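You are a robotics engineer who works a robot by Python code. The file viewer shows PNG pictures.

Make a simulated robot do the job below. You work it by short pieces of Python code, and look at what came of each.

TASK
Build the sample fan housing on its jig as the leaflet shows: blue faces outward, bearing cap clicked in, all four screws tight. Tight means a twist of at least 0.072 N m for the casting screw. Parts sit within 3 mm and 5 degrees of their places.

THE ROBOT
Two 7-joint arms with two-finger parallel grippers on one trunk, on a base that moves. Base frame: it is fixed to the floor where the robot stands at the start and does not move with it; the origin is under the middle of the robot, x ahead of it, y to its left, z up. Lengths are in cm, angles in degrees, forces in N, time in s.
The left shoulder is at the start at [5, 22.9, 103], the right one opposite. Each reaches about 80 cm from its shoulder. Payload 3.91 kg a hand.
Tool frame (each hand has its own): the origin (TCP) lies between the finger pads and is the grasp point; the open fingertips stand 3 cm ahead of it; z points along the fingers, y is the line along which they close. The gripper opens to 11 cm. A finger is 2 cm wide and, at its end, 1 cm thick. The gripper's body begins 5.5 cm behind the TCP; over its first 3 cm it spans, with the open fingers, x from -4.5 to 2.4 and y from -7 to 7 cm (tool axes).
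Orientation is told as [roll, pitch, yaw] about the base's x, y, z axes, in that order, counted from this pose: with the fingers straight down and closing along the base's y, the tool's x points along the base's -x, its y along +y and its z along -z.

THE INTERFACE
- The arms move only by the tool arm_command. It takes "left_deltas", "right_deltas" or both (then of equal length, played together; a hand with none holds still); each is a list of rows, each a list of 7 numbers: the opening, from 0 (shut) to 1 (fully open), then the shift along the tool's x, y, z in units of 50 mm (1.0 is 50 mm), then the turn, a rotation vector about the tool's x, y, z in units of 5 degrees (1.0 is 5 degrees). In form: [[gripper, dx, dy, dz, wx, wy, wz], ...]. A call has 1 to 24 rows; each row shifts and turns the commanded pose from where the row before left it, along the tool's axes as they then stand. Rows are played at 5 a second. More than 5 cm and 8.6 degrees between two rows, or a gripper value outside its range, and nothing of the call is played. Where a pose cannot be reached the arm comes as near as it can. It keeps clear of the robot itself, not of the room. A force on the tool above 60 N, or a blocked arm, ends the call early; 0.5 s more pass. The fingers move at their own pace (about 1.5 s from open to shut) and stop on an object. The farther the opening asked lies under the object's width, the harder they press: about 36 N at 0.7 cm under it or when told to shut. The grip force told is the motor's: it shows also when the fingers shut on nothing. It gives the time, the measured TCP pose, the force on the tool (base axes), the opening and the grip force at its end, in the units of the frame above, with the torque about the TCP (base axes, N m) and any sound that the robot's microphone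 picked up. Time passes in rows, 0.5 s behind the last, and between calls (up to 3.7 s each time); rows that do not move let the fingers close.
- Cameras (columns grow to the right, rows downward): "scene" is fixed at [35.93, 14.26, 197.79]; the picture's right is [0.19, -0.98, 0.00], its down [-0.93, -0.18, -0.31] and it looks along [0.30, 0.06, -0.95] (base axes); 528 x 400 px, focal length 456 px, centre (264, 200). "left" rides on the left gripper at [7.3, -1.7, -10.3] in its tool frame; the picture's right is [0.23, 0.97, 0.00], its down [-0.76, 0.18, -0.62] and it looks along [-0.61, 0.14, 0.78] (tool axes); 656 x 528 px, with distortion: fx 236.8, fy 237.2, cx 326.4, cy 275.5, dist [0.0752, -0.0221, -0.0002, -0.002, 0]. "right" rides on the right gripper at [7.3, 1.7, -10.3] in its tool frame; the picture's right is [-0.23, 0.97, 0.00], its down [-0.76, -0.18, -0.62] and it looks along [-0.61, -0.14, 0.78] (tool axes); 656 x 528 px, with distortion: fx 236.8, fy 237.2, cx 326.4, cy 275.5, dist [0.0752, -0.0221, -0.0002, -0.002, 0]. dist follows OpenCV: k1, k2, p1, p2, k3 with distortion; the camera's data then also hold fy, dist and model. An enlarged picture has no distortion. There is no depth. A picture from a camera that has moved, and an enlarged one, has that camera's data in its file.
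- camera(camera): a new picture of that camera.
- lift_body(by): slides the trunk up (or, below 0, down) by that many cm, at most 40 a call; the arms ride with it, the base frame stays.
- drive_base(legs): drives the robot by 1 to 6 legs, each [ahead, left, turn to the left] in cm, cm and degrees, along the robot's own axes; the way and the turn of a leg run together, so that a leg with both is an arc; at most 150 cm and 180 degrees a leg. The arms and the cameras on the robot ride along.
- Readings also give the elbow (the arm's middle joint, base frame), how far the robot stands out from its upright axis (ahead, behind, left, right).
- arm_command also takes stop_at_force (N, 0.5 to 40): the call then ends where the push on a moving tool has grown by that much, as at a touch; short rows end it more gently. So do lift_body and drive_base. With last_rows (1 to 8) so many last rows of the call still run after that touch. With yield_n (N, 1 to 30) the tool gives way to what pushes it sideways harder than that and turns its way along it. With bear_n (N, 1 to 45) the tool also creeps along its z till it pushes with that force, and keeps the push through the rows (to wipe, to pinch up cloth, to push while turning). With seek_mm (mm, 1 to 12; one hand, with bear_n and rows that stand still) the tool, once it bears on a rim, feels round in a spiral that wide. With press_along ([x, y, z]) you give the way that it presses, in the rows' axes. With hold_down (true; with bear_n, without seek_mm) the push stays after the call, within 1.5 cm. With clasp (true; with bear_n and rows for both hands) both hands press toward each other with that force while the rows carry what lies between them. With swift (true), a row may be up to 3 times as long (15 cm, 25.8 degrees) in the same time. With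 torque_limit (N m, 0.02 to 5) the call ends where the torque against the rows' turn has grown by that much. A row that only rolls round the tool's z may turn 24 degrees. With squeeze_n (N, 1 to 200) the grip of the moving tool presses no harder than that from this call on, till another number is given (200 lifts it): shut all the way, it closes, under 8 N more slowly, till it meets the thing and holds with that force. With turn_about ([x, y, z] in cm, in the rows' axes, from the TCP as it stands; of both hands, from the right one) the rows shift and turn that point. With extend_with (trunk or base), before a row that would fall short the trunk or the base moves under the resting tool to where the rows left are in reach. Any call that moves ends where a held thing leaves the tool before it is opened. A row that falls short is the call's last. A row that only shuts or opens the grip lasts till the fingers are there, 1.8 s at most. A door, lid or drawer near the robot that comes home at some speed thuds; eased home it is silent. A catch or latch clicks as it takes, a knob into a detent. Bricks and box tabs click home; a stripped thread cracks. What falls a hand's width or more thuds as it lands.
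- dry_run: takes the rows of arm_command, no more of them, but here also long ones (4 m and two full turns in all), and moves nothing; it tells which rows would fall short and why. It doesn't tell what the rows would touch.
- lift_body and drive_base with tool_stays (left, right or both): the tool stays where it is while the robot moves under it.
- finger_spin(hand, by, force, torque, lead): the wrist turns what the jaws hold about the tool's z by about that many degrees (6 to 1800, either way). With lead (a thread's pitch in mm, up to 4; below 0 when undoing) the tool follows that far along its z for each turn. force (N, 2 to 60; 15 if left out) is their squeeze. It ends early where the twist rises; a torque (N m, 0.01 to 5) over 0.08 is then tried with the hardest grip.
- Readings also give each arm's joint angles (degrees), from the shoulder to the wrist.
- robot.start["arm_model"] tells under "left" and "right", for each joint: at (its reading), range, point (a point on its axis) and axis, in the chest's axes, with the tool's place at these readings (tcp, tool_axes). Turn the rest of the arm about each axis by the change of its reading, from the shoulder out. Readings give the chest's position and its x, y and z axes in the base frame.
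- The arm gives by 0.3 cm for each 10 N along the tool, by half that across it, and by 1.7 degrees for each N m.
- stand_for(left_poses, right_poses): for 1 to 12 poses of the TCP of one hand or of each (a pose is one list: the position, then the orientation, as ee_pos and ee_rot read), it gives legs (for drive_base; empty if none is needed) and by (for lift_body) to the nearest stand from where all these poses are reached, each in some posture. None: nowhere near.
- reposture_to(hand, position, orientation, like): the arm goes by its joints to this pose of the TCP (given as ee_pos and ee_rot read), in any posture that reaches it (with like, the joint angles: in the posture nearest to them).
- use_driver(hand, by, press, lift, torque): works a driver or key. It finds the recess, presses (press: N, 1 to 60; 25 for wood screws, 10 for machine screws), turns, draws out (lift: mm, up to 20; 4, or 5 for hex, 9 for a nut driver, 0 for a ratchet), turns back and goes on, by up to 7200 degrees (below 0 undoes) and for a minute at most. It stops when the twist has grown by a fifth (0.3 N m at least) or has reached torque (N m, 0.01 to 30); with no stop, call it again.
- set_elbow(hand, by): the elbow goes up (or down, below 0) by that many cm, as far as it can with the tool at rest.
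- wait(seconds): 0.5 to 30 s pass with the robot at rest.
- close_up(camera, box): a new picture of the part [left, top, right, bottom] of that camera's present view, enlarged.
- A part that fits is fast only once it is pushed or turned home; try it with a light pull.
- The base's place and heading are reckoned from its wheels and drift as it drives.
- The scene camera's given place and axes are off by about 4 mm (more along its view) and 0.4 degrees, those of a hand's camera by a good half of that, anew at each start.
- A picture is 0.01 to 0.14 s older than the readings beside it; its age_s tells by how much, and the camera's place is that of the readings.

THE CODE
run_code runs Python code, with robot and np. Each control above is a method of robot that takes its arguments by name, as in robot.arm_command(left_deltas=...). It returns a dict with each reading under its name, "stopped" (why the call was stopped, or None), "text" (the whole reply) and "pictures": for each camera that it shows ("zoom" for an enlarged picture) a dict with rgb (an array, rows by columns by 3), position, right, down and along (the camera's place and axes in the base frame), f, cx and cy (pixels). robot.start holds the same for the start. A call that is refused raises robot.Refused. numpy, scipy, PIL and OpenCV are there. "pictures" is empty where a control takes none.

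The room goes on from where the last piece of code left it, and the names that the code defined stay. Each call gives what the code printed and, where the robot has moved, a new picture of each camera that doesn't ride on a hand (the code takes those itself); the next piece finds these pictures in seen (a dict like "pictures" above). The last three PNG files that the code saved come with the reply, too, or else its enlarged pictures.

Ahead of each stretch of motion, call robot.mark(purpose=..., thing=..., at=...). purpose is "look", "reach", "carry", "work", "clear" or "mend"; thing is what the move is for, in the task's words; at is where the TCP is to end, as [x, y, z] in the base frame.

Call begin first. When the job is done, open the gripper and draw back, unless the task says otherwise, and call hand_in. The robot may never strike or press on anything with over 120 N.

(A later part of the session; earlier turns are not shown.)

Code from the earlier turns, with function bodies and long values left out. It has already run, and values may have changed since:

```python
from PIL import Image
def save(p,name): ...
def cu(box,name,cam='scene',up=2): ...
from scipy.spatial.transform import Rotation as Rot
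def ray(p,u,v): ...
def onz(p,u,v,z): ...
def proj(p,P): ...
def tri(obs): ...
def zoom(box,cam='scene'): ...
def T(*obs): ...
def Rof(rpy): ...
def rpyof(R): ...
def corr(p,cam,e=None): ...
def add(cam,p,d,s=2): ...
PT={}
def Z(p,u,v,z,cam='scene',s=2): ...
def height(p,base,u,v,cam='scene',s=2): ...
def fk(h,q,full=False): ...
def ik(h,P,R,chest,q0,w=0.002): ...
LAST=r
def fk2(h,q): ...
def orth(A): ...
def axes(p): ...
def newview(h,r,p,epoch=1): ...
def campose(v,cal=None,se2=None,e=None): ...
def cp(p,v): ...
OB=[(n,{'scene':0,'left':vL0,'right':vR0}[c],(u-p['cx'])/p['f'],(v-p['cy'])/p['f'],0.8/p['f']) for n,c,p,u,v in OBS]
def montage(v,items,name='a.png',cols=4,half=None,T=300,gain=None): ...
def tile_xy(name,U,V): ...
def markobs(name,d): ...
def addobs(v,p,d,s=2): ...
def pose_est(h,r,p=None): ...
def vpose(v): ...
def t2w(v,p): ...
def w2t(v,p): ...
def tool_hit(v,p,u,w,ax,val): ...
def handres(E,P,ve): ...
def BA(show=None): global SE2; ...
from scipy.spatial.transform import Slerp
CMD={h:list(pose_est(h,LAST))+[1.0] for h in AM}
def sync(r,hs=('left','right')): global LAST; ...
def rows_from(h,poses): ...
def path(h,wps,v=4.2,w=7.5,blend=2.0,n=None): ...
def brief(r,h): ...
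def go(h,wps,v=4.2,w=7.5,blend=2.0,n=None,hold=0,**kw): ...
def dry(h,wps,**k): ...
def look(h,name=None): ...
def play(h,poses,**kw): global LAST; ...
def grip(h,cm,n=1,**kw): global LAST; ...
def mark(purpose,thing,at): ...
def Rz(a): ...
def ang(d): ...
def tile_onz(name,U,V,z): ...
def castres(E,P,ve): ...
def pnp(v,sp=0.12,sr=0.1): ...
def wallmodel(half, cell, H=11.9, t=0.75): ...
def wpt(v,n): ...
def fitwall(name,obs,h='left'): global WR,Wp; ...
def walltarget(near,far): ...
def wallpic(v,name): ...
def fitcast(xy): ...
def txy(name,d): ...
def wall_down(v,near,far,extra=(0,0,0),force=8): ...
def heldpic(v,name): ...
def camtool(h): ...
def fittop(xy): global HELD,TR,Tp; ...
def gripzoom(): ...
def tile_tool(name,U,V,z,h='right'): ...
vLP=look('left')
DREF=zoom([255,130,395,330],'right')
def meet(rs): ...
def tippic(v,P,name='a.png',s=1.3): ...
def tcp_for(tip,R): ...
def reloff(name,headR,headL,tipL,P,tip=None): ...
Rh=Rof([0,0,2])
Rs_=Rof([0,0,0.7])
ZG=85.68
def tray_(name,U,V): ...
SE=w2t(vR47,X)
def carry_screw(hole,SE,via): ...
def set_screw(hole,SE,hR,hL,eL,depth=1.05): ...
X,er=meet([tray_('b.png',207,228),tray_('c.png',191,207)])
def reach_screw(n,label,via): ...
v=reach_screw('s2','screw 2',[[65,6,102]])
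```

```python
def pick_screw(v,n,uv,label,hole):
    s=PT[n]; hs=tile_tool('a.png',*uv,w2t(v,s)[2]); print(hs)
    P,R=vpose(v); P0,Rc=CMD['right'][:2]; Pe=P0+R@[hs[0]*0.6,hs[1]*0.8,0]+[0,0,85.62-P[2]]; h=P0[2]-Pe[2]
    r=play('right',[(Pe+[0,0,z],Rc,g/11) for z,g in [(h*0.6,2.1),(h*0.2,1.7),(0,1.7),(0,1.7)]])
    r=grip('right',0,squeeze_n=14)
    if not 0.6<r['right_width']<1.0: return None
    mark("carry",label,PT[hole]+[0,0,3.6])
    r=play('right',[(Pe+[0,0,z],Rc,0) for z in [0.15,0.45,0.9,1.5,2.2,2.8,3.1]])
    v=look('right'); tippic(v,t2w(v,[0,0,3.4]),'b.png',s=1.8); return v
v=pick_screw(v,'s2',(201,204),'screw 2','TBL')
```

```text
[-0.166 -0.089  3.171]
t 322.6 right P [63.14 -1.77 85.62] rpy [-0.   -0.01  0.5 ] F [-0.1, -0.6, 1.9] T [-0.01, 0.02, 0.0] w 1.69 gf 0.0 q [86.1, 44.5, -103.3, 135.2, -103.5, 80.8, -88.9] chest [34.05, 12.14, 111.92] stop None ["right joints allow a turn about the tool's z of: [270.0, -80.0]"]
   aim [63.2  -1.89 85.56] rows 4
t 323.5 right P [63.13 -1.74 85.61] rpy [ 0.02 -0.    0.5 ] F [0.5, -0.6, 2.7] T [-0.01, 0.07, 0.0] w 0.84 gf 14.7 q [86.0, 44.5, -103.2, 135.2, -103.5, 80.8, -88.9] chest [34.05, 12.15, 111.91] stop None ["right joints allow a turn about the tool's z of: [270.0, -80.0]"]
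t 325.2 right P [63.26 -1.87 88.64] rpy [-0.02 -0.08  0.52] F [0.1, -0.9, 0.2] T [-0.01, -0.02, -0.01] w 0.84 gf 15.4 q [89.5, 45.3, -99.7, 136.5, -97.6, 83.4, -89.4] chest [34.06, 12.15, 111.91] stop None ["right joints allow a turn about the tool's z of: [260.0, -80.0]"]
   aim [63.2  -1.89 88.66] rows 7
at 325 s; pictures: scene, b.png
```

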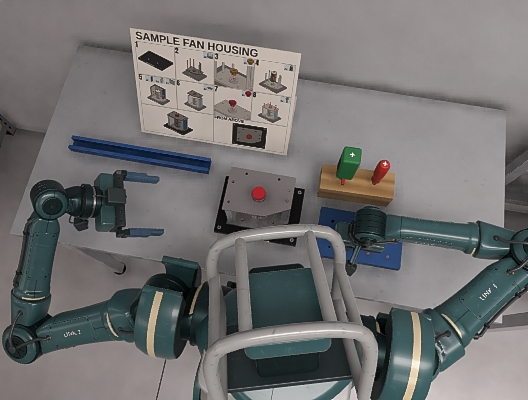

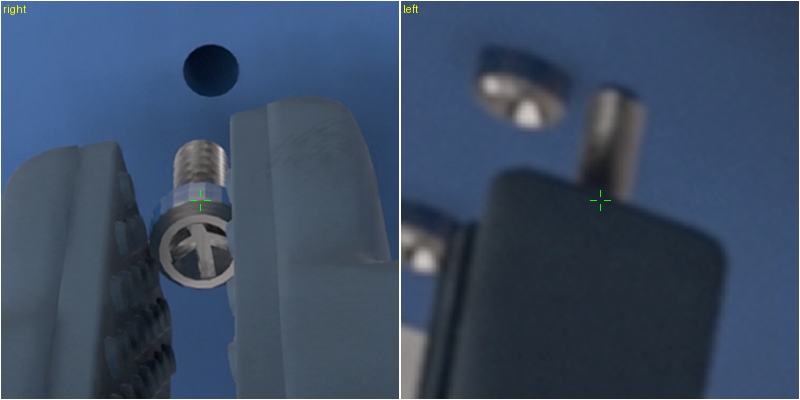

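```python
SE=tile_tool('b.png',201,162,4.25); print(SE)
v=carry_screw('TBL',SE,[[63.6,0,96],[67.5,11,104.5],[72.5,24,105]])
```

```text
[-0.061 -0.008  4.25 ]
t 328.9 right P [ 73.85  26.89 102.16] rpy [-0.02  0.02  0.53] F [-0.6, 0.4, -0.2] T [-0.01, -0.01, -0.03] w 0.84 gf 14.6 q [103.9, -12.3, -88.7, 70.0, -76.6, 93.1, -98.3] chest [34.06, 12.15, 111.89] stop None ["right joints allow a turn about the tool's z of: [280.0, -70.0]"]
   aim [ 73.97  26.8  102.03] rows 16
t 330.1 right P [ 73.92  26.88 100.46] rpy [ 0.03 -0.01  0.55] F [0.2, -1.4, -0.4] T [0.0, 0.02, 0.0] w 0.84 gf 15.1 q [102.3, -12.1, -90.0, 70.9, -77.8, 91.4, -98.0] chest [34.06, 12.15, 111.89] stop None ["right joints allow a turn about the tool's z of: [280.0, -70.0]"]
   aim [ 74.03  26.76 100.5 ] rows 4
[-0.07   0.104  1.009]
at 330 s; pictures: scene, a.png
```

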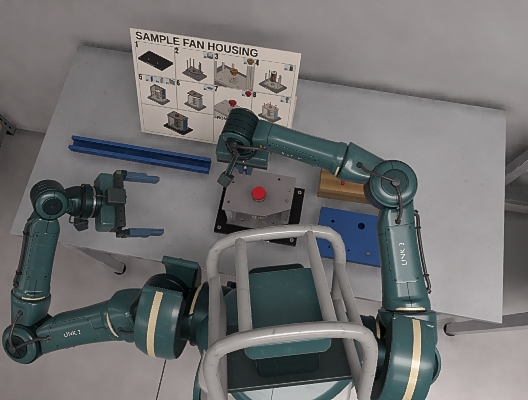

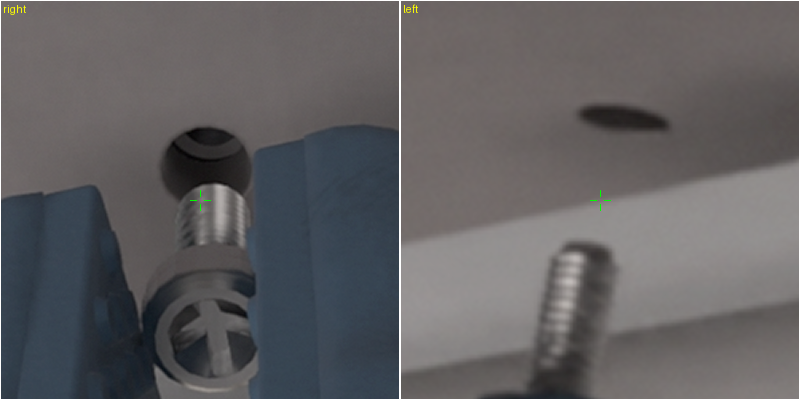

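```python
r,v=set_screw('TBL',SE,(206,168),(624,118),(587,252),depth=0.9)
if (t2w(v,SE)-PT['TBL'])[2]<-0.55:
    mark("clear","screw 2",CMD['right'][0]+[0,0,4]); r=grip('right',1.9)
    v=look('right'); tippic(v,PT['TBL']+[0,0,0.4],'c.png',s=1.4)
    v=reach_screw('s3','screw 3',[[68,10,104.5],[64,-3,98]])
```

```text
tip-head [-0.125  0.072  0.991] res [0.004 0.005 0.005 0.003]
t 332.6 right P [74.01 26.76 98.61] rpy [ 0.08 -0.1   0.58] F [1.5, 3.1, -0.3] T [0.05, -0.07, 0.03] w 0.77 gf 15.0 q [100.6, -11.7, -91.5, 71.9, -79.1, 89.7, -97.6] chest [34.07, 12.17, 111.89] stop stopped in row 10 (right hand): the force on the tool changed by as much as was asked; the commanded pose now lies on the row's line, as far along as the tool got ["right joints allow a turn about the tool's z of: [280.0, -70.0]", "stopped in row 10 (right hand): the force on the tool changed by as much as was asked; the commanded pose now lies on the row's line, as far along as the tool got"]
   aim [74.15 26.69 98.61] rows 10
[ 0.01   0.011 -0.826]
t 333.1 right P [74.01 26.68 98.57] rpy [ 0.07 -0.1   0.61] F [0.5, 0.0, 0.8] T [-0.03, 0.05, 0.01] w 1.91 gf 0.0 q [100.5, -11.6, -91.5, 72.1, -79.2, 89.7, -97.6] chest [34.06, 12.15, 111.89] stop None ["right joints allow a turn about the tool's z of: [280.0, -70.0]"]
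t 336.7 right P [63.31 -6.64 87.65] rpy [-0.37  0.01  1.08] F [0.5, 1.1, 0.0] T [0.01, 0.0, 0.03] w 2.21 gf 0.0 q [86.6, 56.5, -99.3, 138.4, -100.4, 83.7, -98.9] chest [34.06, 12.14, 111.9] stop None ["right joints allow a turn about the tool's z of: [270.0, -70.0]"]
   aim [63.21 -6.74 87.5 ] rows 16
t 337.9 right P [63.2  -6.74 86.21] rpy [-0.29  0.11  1.1 ] F [0.3, 0.9, 0.4] T [-0.02, 0.01, 0.01] w 2.21 gf 0.0 q [84.5, 56.6, -100.7, 138.0, -103.4, 82.4, -99.0] chest [34.06, 12.15, 111.9] stop None ["right joints allow a turn about the tool's z of: [270.0, -70.0]"]
   aim [63.16 -6.79 86.08] rows 4
[-0.024  0.004  3.229]
at 338 s; pictures: scene, b.png, c.png, a.png
```

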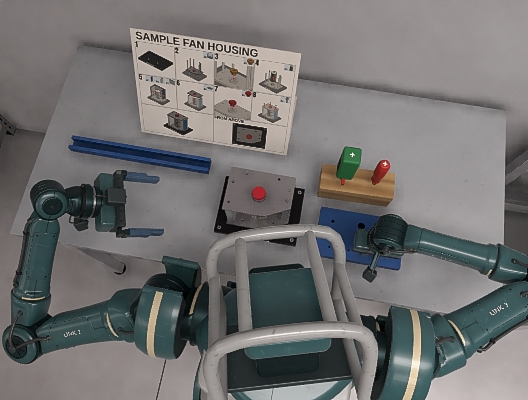

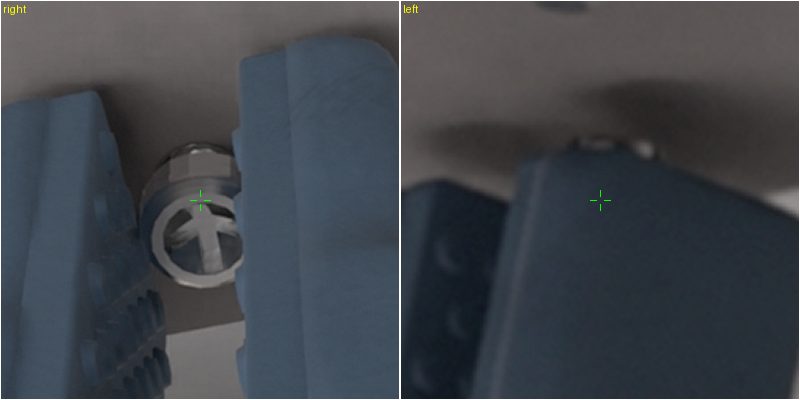

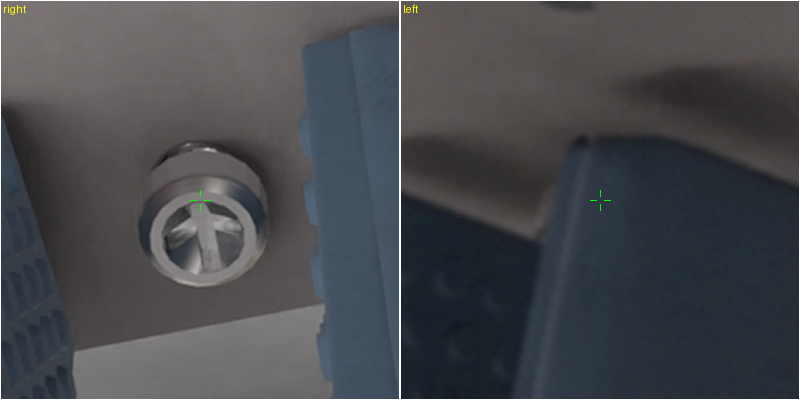

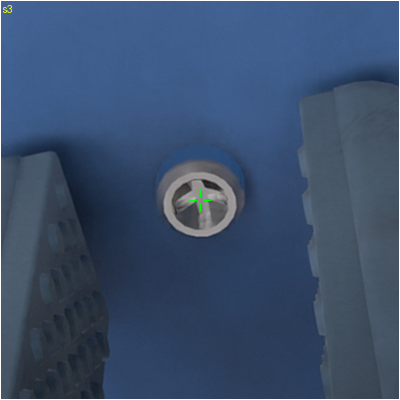

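```python
v=pick_screw(v,'s3',(200,204),'screw 3','TLF')
if v is not None:
    SE=np.array([-0.06,0,4.25]); v=carry_screw('TLF',SE,[[63.4,-3,96],[64.3,10,104.5],[65.8,26,105]])
```

```text
[-0.068 -0.006  3.229]
t 338.8 right P [63.31 -6.71 85.65] rpy [-0.34  0.02  1.09] F [-0.3, -1.0, 0.2] T [0.03, 0.01, -0.01] w 1.84 gf 0.1 q [83.8, 56.4, -101.1, 137.5, -104.4, 81.9, -99.1] chest [34.06, 12.15, 111.9] stop None ["right joints allow a turn about the tool's z of: [270.0, -70.0]"]
   aim [63.2  -6.79 85.48] rows 4
t 339.8 right P [63.24 -6.79 85.7 ] rpy [-0.27  0.03  1.09] F [-0.6, 0.6, 0.4] T [0.02, -0.03, 0.0] w 0.82 gf 13.7 q [83.8, 56.6, -101.1, 137.6, -104.4, 81.9, -99.2] chest [34.06, 12.15, 111.9] stop None ["right joints allow a turn about the tool's z of: [270.0, -70.0]"]
t 341.5 right P [63.19 -6.77 88.7 ] rpy [-0.28  0.03  1.09] F [-0.8, 0.6, 0.2] T [0.0, -0.01, -0.02] w 0.82 gf 13.7 q [87.3, 57.3, -97.6, 139.1, -98.4, 84.9, -99.3] chest [34.06, 12.15, 111.9] stop None ["right joints allow a turn about the tool's z of: [270.0, -70.0]"]
   aim [63.2  -6.79 88.58] rows 7
t 345.3 right P [ 66.23  29.46 102.05] rpy [0.28 0.08 0.6 ] F [-0.1, -0.2, 0.1] T [0.03, 0.01, -0.03] w 0.82 gf 14.0 q [105.6, -15.8, -86.9, 79.4, -75.0, 91.3, -85.3] chest [33.99, 12.16, 111.79] stop None ["right joints allow a turn about the tool's z of: [240.0, -80.0]"]
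   aim [ 66.11  29.48 102.03] rows 17
t 346.4 right P [ 66.21  29.48 100.75] rpy [0.29 0.04 0.61] F [0.2, -0.8, -0.7] T [-0.02, -0.01, -0.01] w 0.82 gf 13.1 q [104.3, -15.8, -88.2, 80.1, -76.0, 90.0, -85.0] chest [33.99, 12.16, 111.79] stop None ["right joints allow a turn about the tool's z of: [240.0, -80.0]"]
   aim [ 66.06  29.49 100.61] rows 4
[0.096 0.046 1.319]
at 346 s; pictures: scene, b.png, a.png
```

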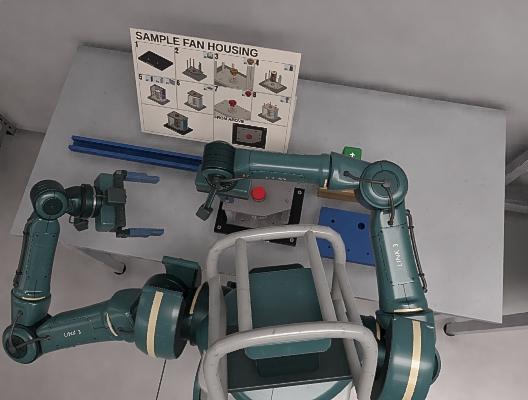

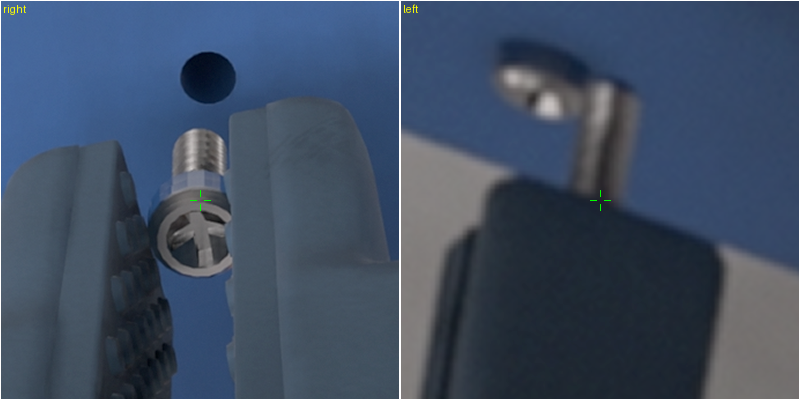

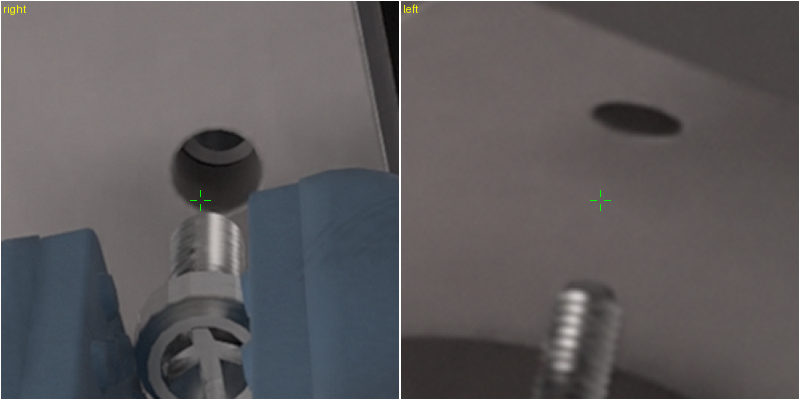

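```python
SE=tile_tool('b.png',200,151,4.3); print(SE)
r,v=set_screw('TLF',SE,(217,171),(637,119),(591,293),depth=0.9)
if (t2w(v,SE)-PT['TLF'])[2]<-0.55:
    mark("clear","screw 3",CMD['right'][0]+[0,0,4]); r=grip('right',1.9)
    v=look('right'); tippic(v,PT['TLF']+[0,0,0.4],'c.png',s=1.4)
    v=reach_screw('s4','screw 4',[[64.5,10,104],[63.5,-7,98]])
```

```text
[0.028 0.003 4.3  ]
tip-head [-0.061 -0.061  1.228] res [0.    0.001 0.001 0.001]
t 348.8 right P [66.18 29.6  98.68] rpy [0.28 0.02 0.63] F [0.1, -0.1, -0.2] T [0.05, -0.04, 0.01] w 0.83 gf 13.6 q [102.4, -16.0, -90.2, 80.8, -77.6, 88.1, -84.6] chest [33.99, 12.16, 111.79] stop stopped in row 10 (right hand): the force on the tool changed by as much as was asked; the commanded pose now lies on the row's line, as far along as the tool got ["right joints allow a turn about the tool's z of: [260.0, -80.0]", "stopped in row 10 (right hand): the force on the tool changed by as much as was asked; the commanded pose now lies on the row's line, as far along as the tool got"]
   aim [66.12 29.55 98.48] rows 10
[-0.033  0.132 -0.787]
t 349.5 right P [66.18 29.6  98.68] rpy [0.28 0.02 0.63] F [0.0, -0.7, 1.1] T [0.01, 0.02, -0.02] w 1.92 gf 0.0 q [102.4, -16.0, -90.2, 80.8, -77.6, 88.1, -84.6] chest [33.99, 12.17, 111.79] stop None ["right joints allow a turn about the tool's z of: [260.0, -80.0]"]
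t 353.4 right P [ 63.26 -11.91  87.72] rpy [-0.01  0.13  0.63] F [0.0, -0.2, -0.1] T [0.0, -0.02, 0.01] w 2.24 gf 0.1 q [82.9, 69.4, -95.0, 139.1, -100.3, 84.4, -110.9] chest [33.99, 12.17, 111.8] stop None ["right joints allow a turn about the tool's z of: [280.0, -60.0]"]
   aim [ 63.28 -11.74  87.5 ] rows 17
t 354.7 right P [ 63.22 -11.85  86.15] rpy [-0.    0.17  0.61] F [0.8, -0.1, 0.5] T [0.0, 0.0, 0.01] w 2.24 gf 0.2 q [80.7, 68.9, -96.4, 138.4, -103.3, 82.7, -110.6] chest [33.99, 12.17, 111.79] stop None ["right joints allow a turn about the tool's z of: [280.0, -60.0]"]
   aim [ 63.29 -11.66  86.01] rows 4
[-0.109  0.115  3.173]
at 355 s; pictures: scene, b.png, c.png, a.png
```

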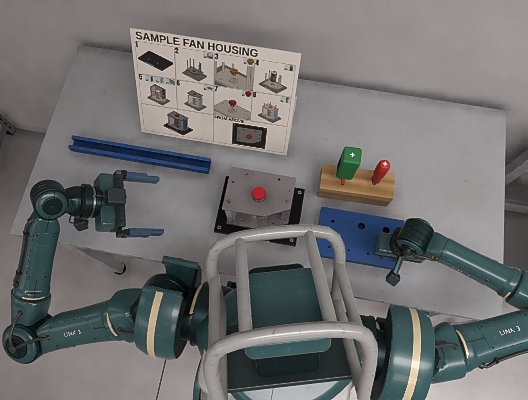

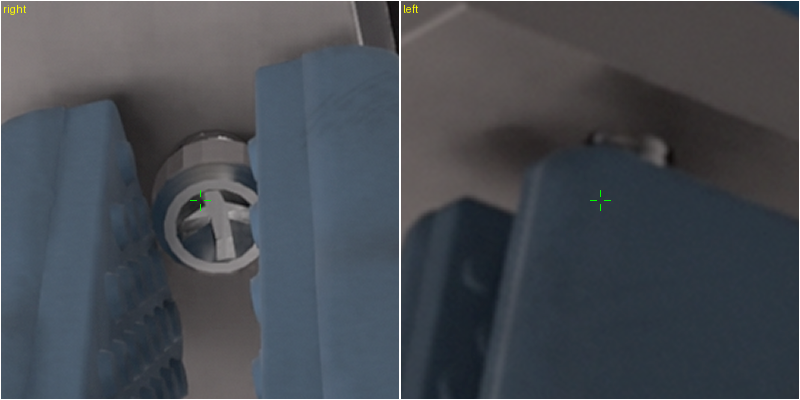

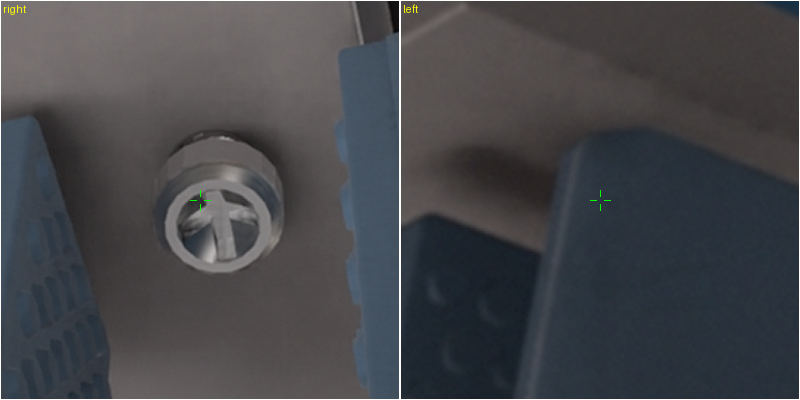

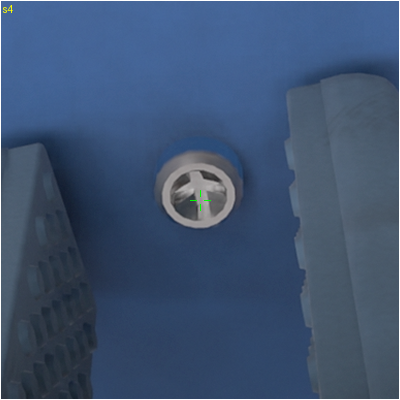

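```python
v=pick_screw(v,'s4',(198,195),'screw 4','TBR')
if v is not None:
    SE=np.array([0,0,4.27]); v=carry_screw('TBR',SE,[[64,-8,96],[69,7,104.5]])
```

```text
[-0.049  0.108  3.173]
t 355.6 right P [ 63.38 -11.71  85.63] rpy [-0.01  0.11  0.59] F [0.0, -0.4, -0.1] T [0.02, 0.0, -0.01] w 1.83 gf 0.1 q [82.2, 68.2, -99.1, 138.0, -104.1, 81.4, -110.0] chest [34.04, 12.17, 111.77] stop None ["right joints allow a turn about the tool's z of: [280.0, -60.0]"]
   aim [ 63.32 -11.57  85.47] rows 4
t 356.6 right P [ 63.37 -11.7   85.62] rpy [-0.01  0.11  0.63] F [0.3, 0.6, 0.0] T [0.0, 0.01, 0.06] w 0.81 gf 14.4 q [82.2, 68.2, -99.1, 138.0, -104.1, 81.4, -110.1] chest [34.04, 12.18, 111.77] stop None ["right joints allow a turn about the tool's z of: [280.0, -60.0]"]
t 358.4 right P [ 63.45 -11.75  88.74] rpy [-0.02  0.12  0.6 ] F [0.0, -0.5, 0.0] T [0.0, 0.01, -0.03] w 0.79 gf 14.0 q [85.8, 69.1, -95.5, 139.2, -98.0, 85.1, -110.6] chest [34.04, 12.18, 111.77] stop None ["right joints allow a turn about the tool's z of: [280.0, -60.0]"]
   aim [ 63.32 -11.57  88.57] rows 7
t 362.1 right P [ 74.04  18.89 101.95] rpy [-0.11 -0.1   0.72] F [0.4, 1.1, -0.3] T [-0.02, 0.0, 0.01] w 0.79 gf 14.1 q [101.8, 2.9, -86.7, 87.2, -78.5, 94.5, -96.2] chest [34.03, 12.18, 111.8] stop None ["right joints allow a turn about the tool's z of: [310.0, -70.0]"]
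   aim [ 74.15  18.8  102.05] rows 16
t 363.1 right P [ 74.02  18.84 100.71] rpy [-0.07 -0.09  0.63] F [0.9, -0.4, 0.0] T [-0.01, 0.0, 0.0] w 0.79 gf 14.3 q [100.7, 3.1, -87.7, 88.0, -79.5, 93.4, -95.8] chest [34.04, 12.17, 111.8] stop None ["right joints allow a turn about the tool's z of: [310.0, -70.0]"]
   aim [ 74.21  18.76 100.74] rows 4
[-0.152  0.046  1.255]
at 363 s; pictures: scene, b.png, a.png
```

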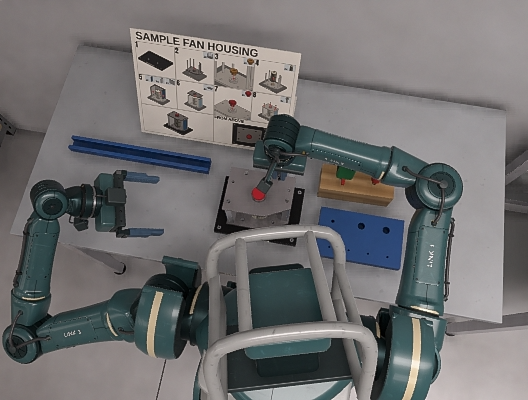

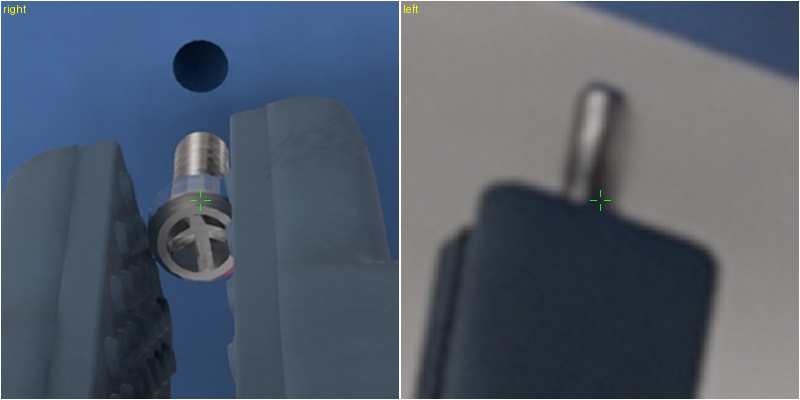

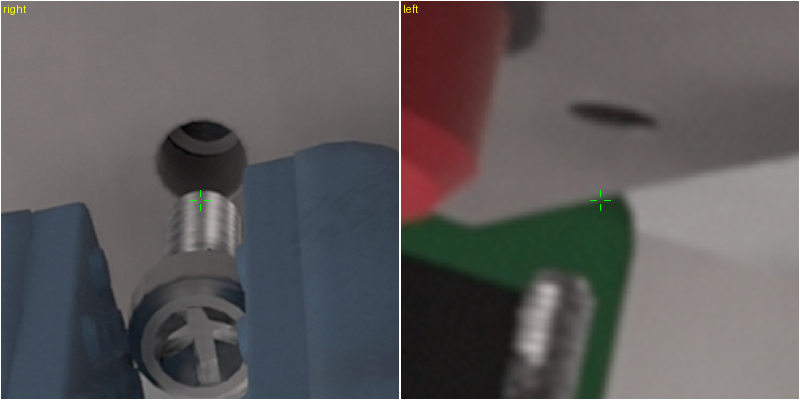

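```python
SE=tile_tool('b.png',202,154,4.27); print(SE)
r,v=set_screw('TBR',SE,(201,162),(613,115),(563,279),depth=0.9)
if (t2w(v,SE)-PT['TBR'])[2]<-0.55:
    mark("clear","screw 4",CMD['right'][0]+[0,0,4]); r=grip('right',1.9,squeeze_n=200)
    P,R=pose_est('right',r); CMD['right'][:2]=P,R; Pg=np.array([80.53,3.3,98.0])
    mark("reach","electric driver",Pg)
    r=go('right',[(P+[0,0,4.5],None,2.6),([76.5,13,108.3],Rh,5.6),([80,4,109.3],Rh,6.5),(Pg+[0,0,8.8],Rh,6.5)],blend=1.2,v=3.2,hold=1)
    vD=look('right'); montage(vD,[('edrv',PT['edrv'],3.2),'bar','jBR'],'a.png',cols=3)
    its=[(n,PT['K'+n]+[0,0,1.56],1.2) for n in ['LF','BL','BR','RF']]
    montage(0,its,'b.png'); montage(vLP,its+['jFL','jBL','jFR',('edrv',PT['edrv'],3.5)],'c.png',gain=0.8)
```

```text
[0.008 0.018 4.27 ]
tip-head [-0.152  0.051  1.209] res [0.007 0.01  0.011 0.007]
t 365.3 right P [74.2  18.81 98.63] rpy [-0.03 -0.08  0.69] F [0.1, 0.0, 0.9] T [-0.01, 0.02, 0.01] w 0.79 gf 13.7 q [98.7, 3.3, -89.2, 88.5, -81.4, 91.6, -95.8] chest [34.03, 12.18, 111.81] stop None ["right joints allow a turn about the tool's z of: [300.0, -70.0]"]
   aim [74.36 18.71 98.63] rows 10
[ 0.032  0.018 -0.821]
t 365.9 right P [74.19 18.8  98.51] rpy [-0.03 -0.01  0.58] F [-1.0, 0.0, 0.5] T [0.0, 0.0, 0.02] w 1.94 gf 0.1 q [98.6, 3.3, -89.3, 88.5, -81.5, 91.5, -95.7] chest [34.04, 12.18, 111.8] stop None ["right joints allow a turn about the tool's z of: [300.0, -70.0]"]
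t 368.4 right P [ 80.61   3.26 106.8 ] rpy [-0.18 -0.26  2.05] F [-0.2, 0.0, -0.1] T [-0.01, -0.01, 0.02] w 6.56 gf 0.1 q [106.9, 25.5, -87.7, 89.4, -74.9, 99.6, -117.2] chest [34.04, 12.17, 111.81] stop None ["right joints allow a turn about the tool's z of: [310.0, -50.0]"]
   aim [ 80.53   3.3  106.8 ] rows 12
at 368 s; pictures: scene, a.png, b.png, c.png
```

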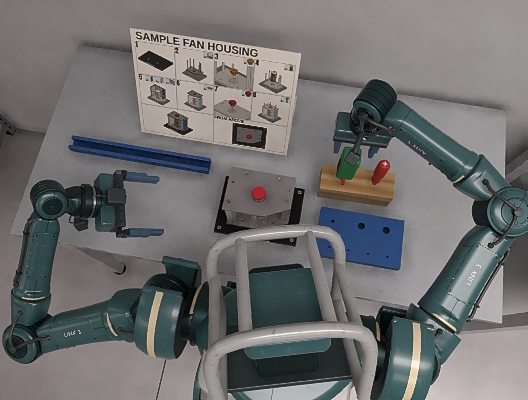

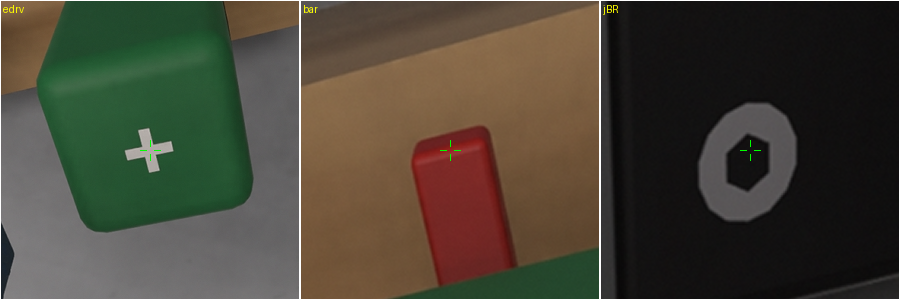

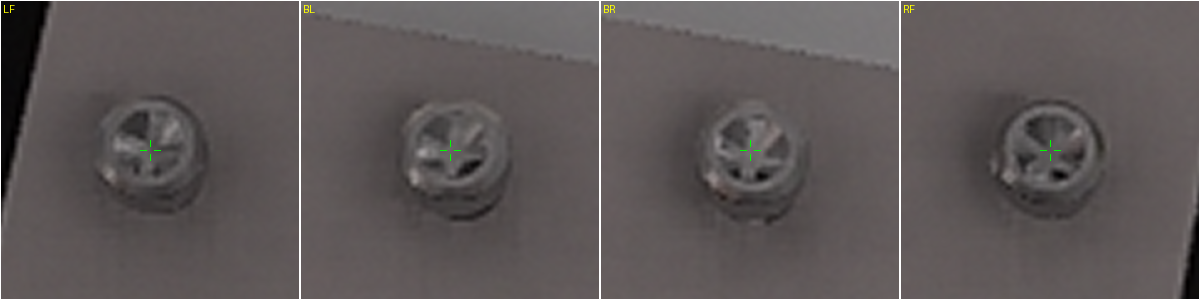

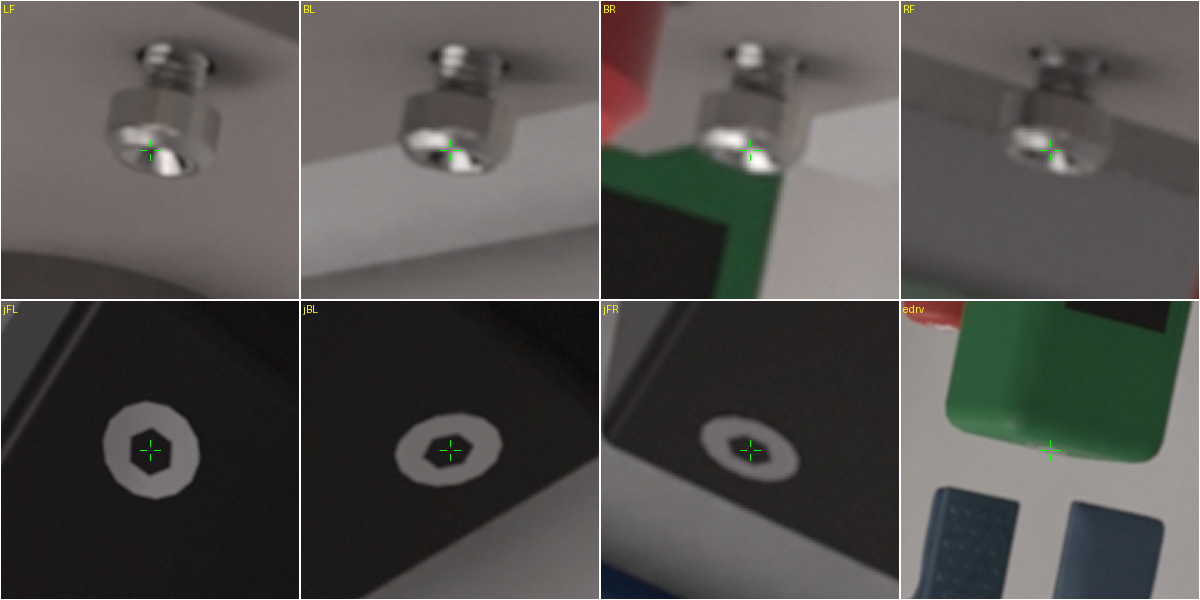

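```python
for n,a,b in [('LF',(151,143),(157,158)),('BL',(453,146),(452,157)),('BR',(753,145),(750,157)),('RF',(1051,149),(1052,160))]:
    X,er=meet([tray_('b.png',*a),tray_('c.png',*b)]); PT['H'+n]=X; print(n,X,er)
Pg=np.array([80.47,3.16,98.0]); P,R=vpose(vD); Pe=CMD['right'][0]+(Pg-P)*[.85,.85,1]; Rc=orth(Rh@R.T@CMD['right'][1])
r=go('right',[(Pe,Rc,5.6)],v=2.4,hold=1)
P,R=pose_est('right',r); d=(Pg-P)*[.6,.6,0]
r=play('right',[(Pe+d,Rc,5.0/11),(Pe+d,Rc,0)],squeeze_n=200)
vR50=look('right'); DHOME=vpose(vR50)
if abs(r['right_width']-4.2)<0.3:
    CMD['right'][:2]=DHOME; P0=DHOME[0]; TIP=np.array([0.05,0,17.45]); Pt=tcp_for(PT['HBR']+[0,0,0.6],Rh)
    mark("carry","electric driver",Pt)
    wps=[(P0+[0,0,11],Rh,None),([79.5,5.5,115.5],Rh,None),([75,16.5,117.8],Rh,None),(Pt+[0,0,2.4],Rh,None)]
    dry('right',wps+[(Pt,Rh,None)])
    r=go('right',wps,v=2.8,blend=1.0)
    P,R=pose_est('right',r)
    r=go('right',[(CMD['right'][0]+(Pt+[0,0,1.0]-P)*[.5,.5,1],orth(Rh@R.T@CMD['right'][1]),None)],v=0.8)
    v=look('right'); print(t2w(v,TIP)-PT['HBR']); tippic(v,PT['HBR']+[0,0,0.8],'a.png',s=1.4)
    DN=zoom([255,130,395,330],'right'); Image.fromarray(np.hstack([DREF['rgb'],DN['rgb']])).save('c.png')
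```

```text
LF [66.275 29.541 95.962] [np.float64(0.013), np.float64(0.013)]
BL [74.08  26.81  95.963] [np.float64(0.01), np.float64(0.01)]
BR [74.163 18.808 95.972] [np.float64(0.002), np.float64(0.002)]
RF [69.06  15.968 95.989] [np.float64(0.022), np.float64(0.022)]
t 370.2 right P [80.64  3.29 97.95] rpy [0.03 0.13 1.99] F [0.0, -0.2, -0.6] T [0.01, 0.0, 0.0] w 5.66 gf 0.2 q [98.4, 27.2, -91.8, 94.2, -82.2, 91.5, -115.5] chest [34.04, 12.18, 111.81] stop None ["right joints allow a turn about the tool's z of: [290.0, -50.0]"]
   aim [80.41  3.21 98.02] rows 8
t 371.9 right P [80.47  3.21 98.  ] rpy [0.02 0.2  2.03] F [0.0, -0.1, -0.1] T [0.02, 0.03, -0.04] w 4.16 gf 35.9 q [98.4, 27.5, -91.7, 94.7, -82.2, 91.6, -115.4] chest [34.06, 12.17, 111.81] stop None ["right joints allow a turn about the tool's z of: [290.0, -50.0]"]
   aim [80.31  3.13 98.02] rows 2
11 rows: every row is in reach
t 375.9 right P [ 74.12  18.52 116.62] rpy [-0.08  0.2   2.16] F [-0.7, 0.2, -3.1] T [0.02, 0.0, 0.01] w 4.16 gf 36.3 q [122.8, 0.4, -88.0, 72.1, -58.8, 101.5, -107.1] chest [34.14, 12.18, 111.81] stop None ["right joints allow a turn about the tool's z of: [310.0, -70.0]"]
   aim [ 74.21  18.81 116.42] rows 15
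t 377.2 right P [ 74.37  18.71 115.  ] rpy [ 0.12 -0.31  1.98] F [0.3, -0.4, -2.6] T [0.0, 0.0, 0.0] w 4.16 gf 35.9 q [121.4, 0.8, -88.8, 74.2, -60.2, 99.3, -106.2] chest [34.14, 12.18, 111.81] stop None ["right joints allow a turn about the tool's z of: [310.0, -70.0]"]
   aim [ 74.26  18.96 114.82] rows 5
[ 0.193 -0.074  1.563]
at 377 s; pictures: scene, a.png, c.png
```

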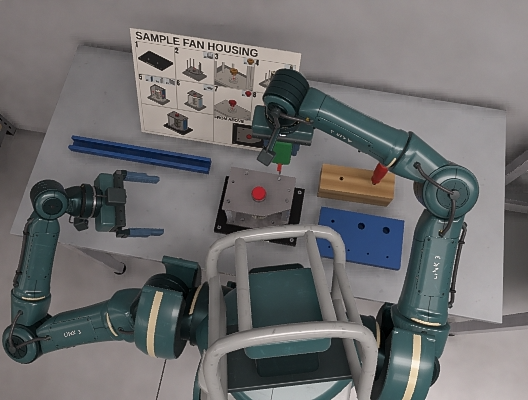

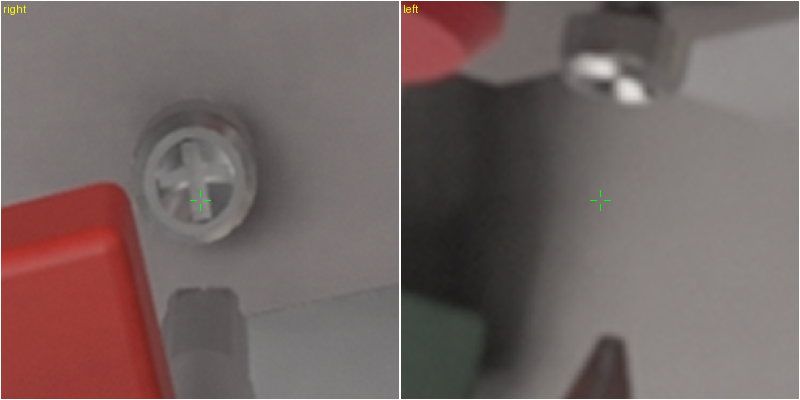

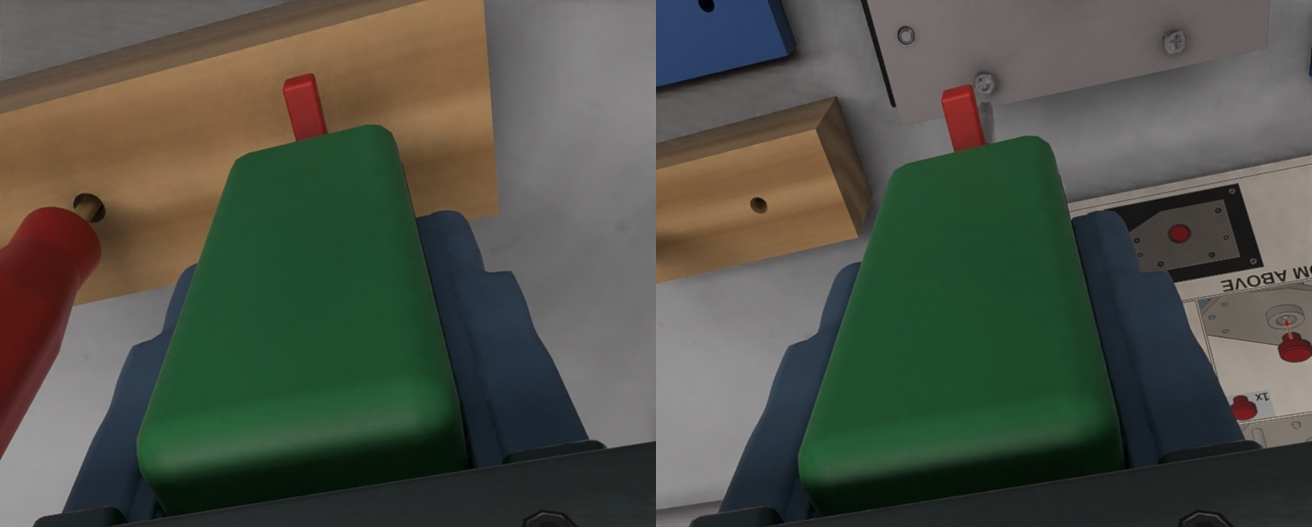

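```python
OB.append(('HBR',)+tile_xy('a.png',196,183)); pnp(v); OB.pop()
X,er=meet([tray_('a.png',205,296),tray_('a.png',611,336)]); TIP=w2t(v,X); print(TIP,er)
d=reloff('a.png',(196,183),(617,81),(611,336),PT['HBR'])
P,R=vpose(v); P0,R0_=CMD['right'][:2]
ax=TIP-np.array([-0.02,0,-4.55]); Rd=Rh@Rot.align_vectors([[0,0,1]],[ax/np.linalg.norm(ax)])[0].as_matrix(); Rd=Slerp([0,1],Rot.from_matrix([Rh,Rd]))(0.5).as_matrix(); print(rpyof(Rd))
def aim(v,d,h=0.6):
    P,R=vpose(v); P0,R0_=CMD['right'][:2]
    return go('right',[(P0-d+[0,0,h]+R@TIP-Rd@TIP,orth(Rd@R.T@R0_),None)],v=0.5)
r=aim(v,d)
v=look('right'); print(t2w(v,TIP)-PT['HBR']); tippic(v,PT['HBR']+[0,0,0.2],'a.png',s=1.2)
```

```text
pnp [-0.07   0.04  -0.019  0.009  0.016  0.   ] [ 0.  -0.1]
[-0.143  0.021 17.312] [np.float64(0.006), np.float64(0.006)]
tip-head [0.321 0.009 1.709] res [-0.015 -0.017 -0.022 -0.009]
[-0.028  0.161  2.   ]
t 378.5 right P [ 74.15  18.83 113.79] rpy [0.01 0.14 2.  ] F [-0.4, 0.2, -2.8] T [0.0, 0.01, 0.01] w 4.16 gf 35.9 q [120.3, 1.0, -89.2, 75.8, -60.5, 98.3, -105.3] chest [34.14, 12.18, 111.81] stop None ["right joints allow a turn about the tool's z of: [310.0, -70.0]"]
   aim [ 74.07  19.   113.72] rows 5
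[0.065 0.038 0.522]
at 379 s; pictures: scene, a.png
```

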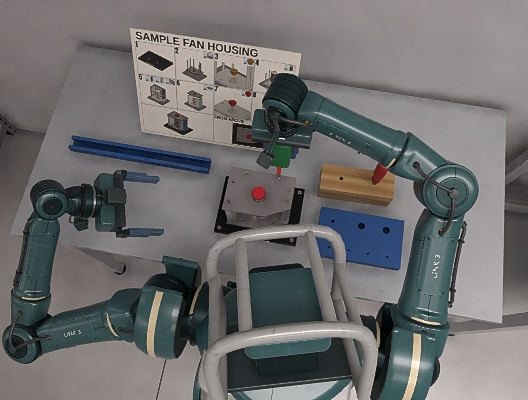

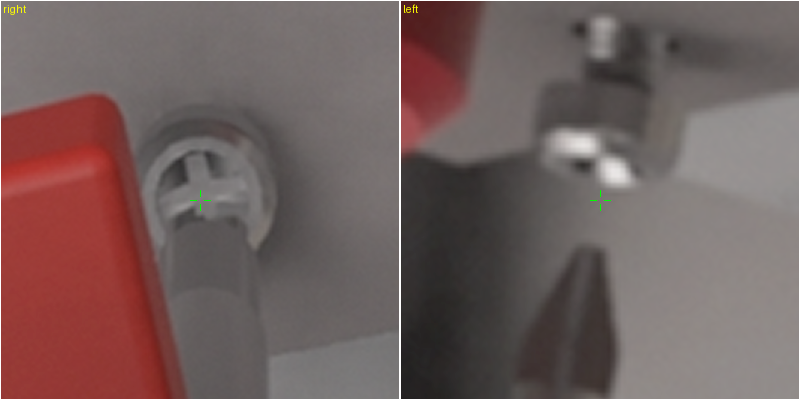

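```python
d=reloff('a.png',(202,201),(599,160),(590,246),PT['HBR'])
mark("work","screw 4",tcp_for(PT['HBR']-[0,0,0.7],Rd))
r=robot.use_driver(hand='right',by=3600,press=12,lift=4); sync(r,['right']); brief(r,'right')
v=look('right'); print(t2w(v,TIP)-PT['HBR']); tippic(v,PT['HBR']-[0,0,0.2],'a.png',s=1.2)
```

```text
tip-head [0.017 0.043 0.515] res [-0.007 -0.009 -0.011 -0.005]
t 401.7 right P [ 74.15  18.83 112.63] rpy [0.1  0.27 3.65] F [0.3, -0.5, -8.7] T [0.0, -0.09, 0.14] w 4.16 gf 36.1 q [118.8, 1.4, -89.0, 77.4, -61.9, 97.5, -105.9] chest [34.17, 12.18, 111.8] stop the twist has grown ['heard: click', 'turned: 0.0', 'stopped: the twist has grown']
[ 0.006  0.059 -0.685]
at 402 s; pictures: scene, a.png
```

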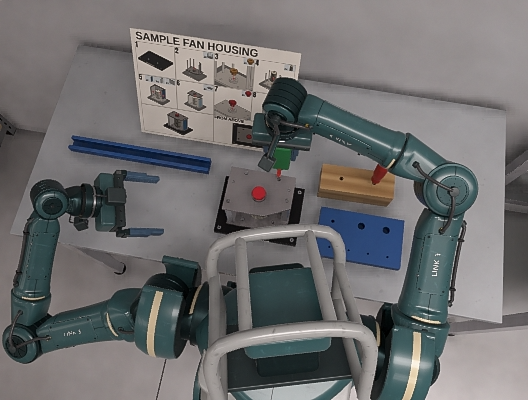

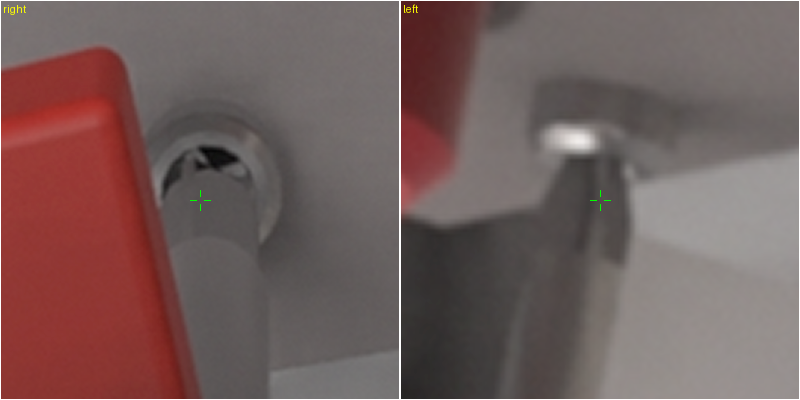

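```python
def unwind():
    P0,Rc=CMD['right'][:2]
    r=play('right',[(P0+[0,0,z],Rz(a)@Rc,0) for z,a in [(0,0.6),(0,1.1),(0.2,1.1),(0.6,1.1),(1.0,1.1)]],stop_at_force=10)
    sync(r,['right']); return r
mark("clear","screw 4",CMD['right'][0]+[0,0,1.2])
r=unwind()
v=look('right'); print(t2w(v,TIP)-PT['HBR']); tippic(v,PT['HBR']-[0,0,0.2],'a.png',s=1.2)
montage(vLP,[(n,PT['H'+n],1.2) for n in ['LF','BL','BR','RF']],'c.png',gain=0.8)
```

```text
t 403.0 right P [ 74.15  18.81 113.68] rpy [0.08 0.4  4.56] F [0.2, -0.1, -3.0] T [0.03, -0.02, -0.01] w 4.16 gf 35.9 q [119.4, 1.0, -88.2, 75.8, -61.4, 99.0, -107.4] chest [34.13, 12.18, 111.81] stop None ["right joints allow a turn about the tool's z of: [320.0, -70.0]"]
   aim [ 74.15  18.83 113.63] rows 5
[-0.029  0.045  0.397]
at 403 s; pictures: scene, a.png, c.png
```

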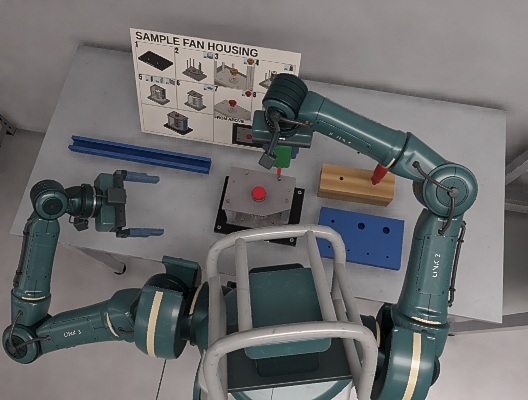

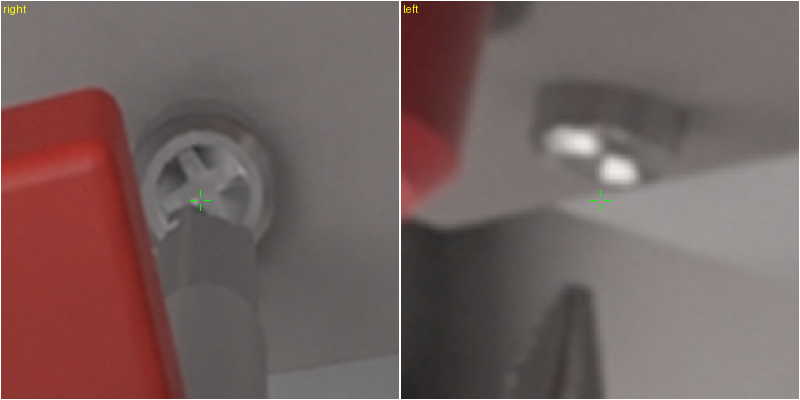

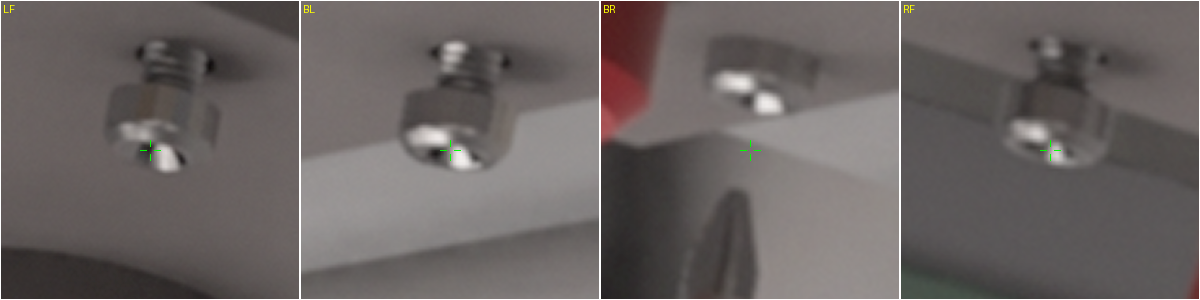

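```python
def unwind():
    P0,Rc=CMD['right'][:2]
    r=play('right',[(P0+[0,0,z],Rz(a)@Rc,0) for z,a in [(0,0.4),(0.15,0.45),(0.55,0.45),(1.0,0.45)]],stop_at_force=10)
    sync(r,['right']); return r
def to_screw(n,label,zc=99.2):
    Pt=tcp_for(PT['H'+n]+[0,0,0.6],Rd); P0=CMD['right'][0]; zt=zc+TIP[2]
    mark("reach",label,Pt)
    a=P0+(Pt-P0)*0.12; b=P0+(Pt-P0)*0.88; a[2]=b[2]=zt
    r=go('right',[(a,Rd,None),(b,Rd,None),(Pt+[0,0,1.2],Rd,None)],v=2.0,blend=0.6)
    P,R=pose_est('right',r)
    r=go('right',[(CMD['right'][0]+(Pt+[0,0,0.3]-P)*[.4,.4,1],None,None)],v=0.5)
    v=look('right'); print(t2w(v,TIP)-PT['H'+n]); tippic(v,PT['H'+n]+[0,0,0.4],'a.png',s=1.2); return v
v=to_screw('LF','screw 3')
```

```text
t 405.6 right P [ 66.12  29.47 115.04] rpy [ 0.08 -0.02  2.28] F [-0.2, -0.5, -3.2] T [0.0, 0.02, 0.0] w 4.16 gf 35.6 q [124.6, -17.3, -83.8, 65.6, -57.9, 98.7, -95.5] chest [34.13, 12.18, 111.81] stop None ["right joints allow a turn about the tool's z of: [180.0, -80.0]"]
   aim [ 66.18  29.53 115.07] rows 11
t 406.8 right P [ 66.2   29.49 114.15] rpy [ 0.08 -0.01  2.26] F [-0.5, -1.1, -4.0] T [-0.02, 0.03, 0.02] w 4.16 gf 35.9 q [123.7, -17.0, -84.4, 67.0, -58.4, 97.6, -94.9] chest [34.13, 12.19, 111.81] stop None ["right joints allow a turn about the tool's z of: [190.0, -80.0]"]
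   aim [ 66.2   29.55 114.2 ] rows 4
[0.009 0.009 0.895]
at 407 s; pictures: scene, a.png
```

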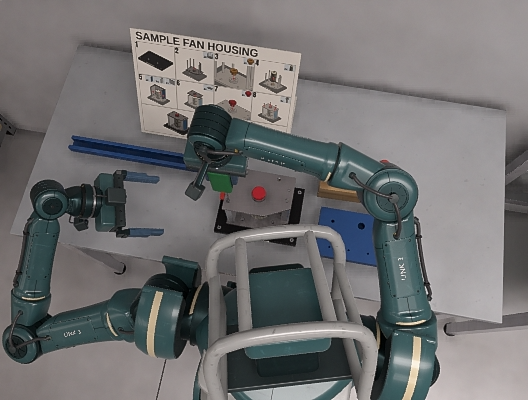

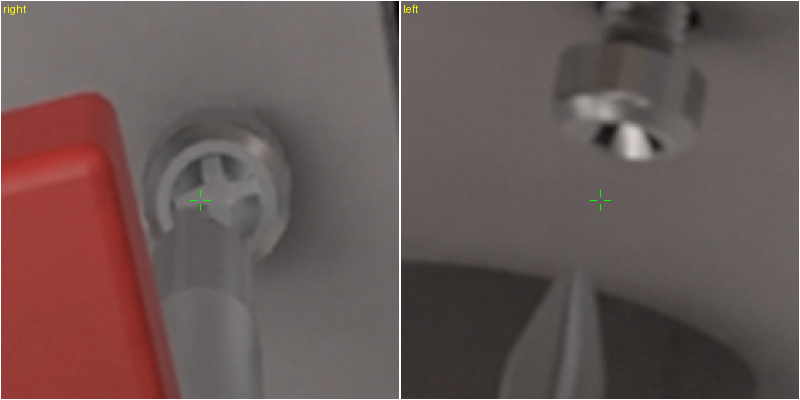

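```python
def drive(n,label,hR,hL,tL):
    d=reloff('a.png',hR,hL,tL,PT['H'+n])
    if np.linalg.norm(d[:2])>0.06 or d[2]>0.95: go('right',[(CMD['right'][0]-d+[0,0,0.55],None,None)],v=0.4)
    mark("work",label,tcp_for(PT['H'+n]-[0,0,0.7],Rd))
    r=robot.use_driver(hand='right',by=3600,press=12,lift=4); sync(r,['right']); brief(r,'right')
    v=look('right'); print(t2w(v,TIP)-PT['H'+n]); tippic(v,PT['H'+n]-[0,0,0.2],'b.png',s=1.2); return r,v
r,v=drive('LF','screw 3',(216,201),(623,132),(578,272))
```

```text
tip-head [-0.098 -0.062  0.857] res [-0.007 -0.01  -0.011 -0.005]
t 407.7 right P [ 66.34  29.41 114.05] rpy [ 0.13 -0.03  2.26] F [0.2, -0.3, -3.4] T [0.0, -0.03, 0.0] w 4.16 gf 35.9 q [123.5, -16.8, -84.5, 67.2, -58.6, 97.4, -95.0] chest [34.14, 12.18, 111.81] stop None ["right joints allow a turn about the tool's z of: [190.0, -80.0]"]
   aim [ 66.3   29.61 113.9 ] rows 3
t 430.2 right P [ 66.41  29.58 112.6 ] rpy [0.08 0.77 3.67] F [-0.2, 0.2, -3.1] T [0.0, -0.01, 0.14] w 4.16 gf 35.8 q [121.4, -17.0, -84.9, 68.0, -59.7, 96.7, -95.9] chest [34.13, 12.18, 111.81] stop the twist has grown ['heard: click', 'turned: 0.0', 'stopped: the twist has grown']
[ 0.013  0.068 -0.65 ]
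at 430 s; pictures: scene, b.png
```

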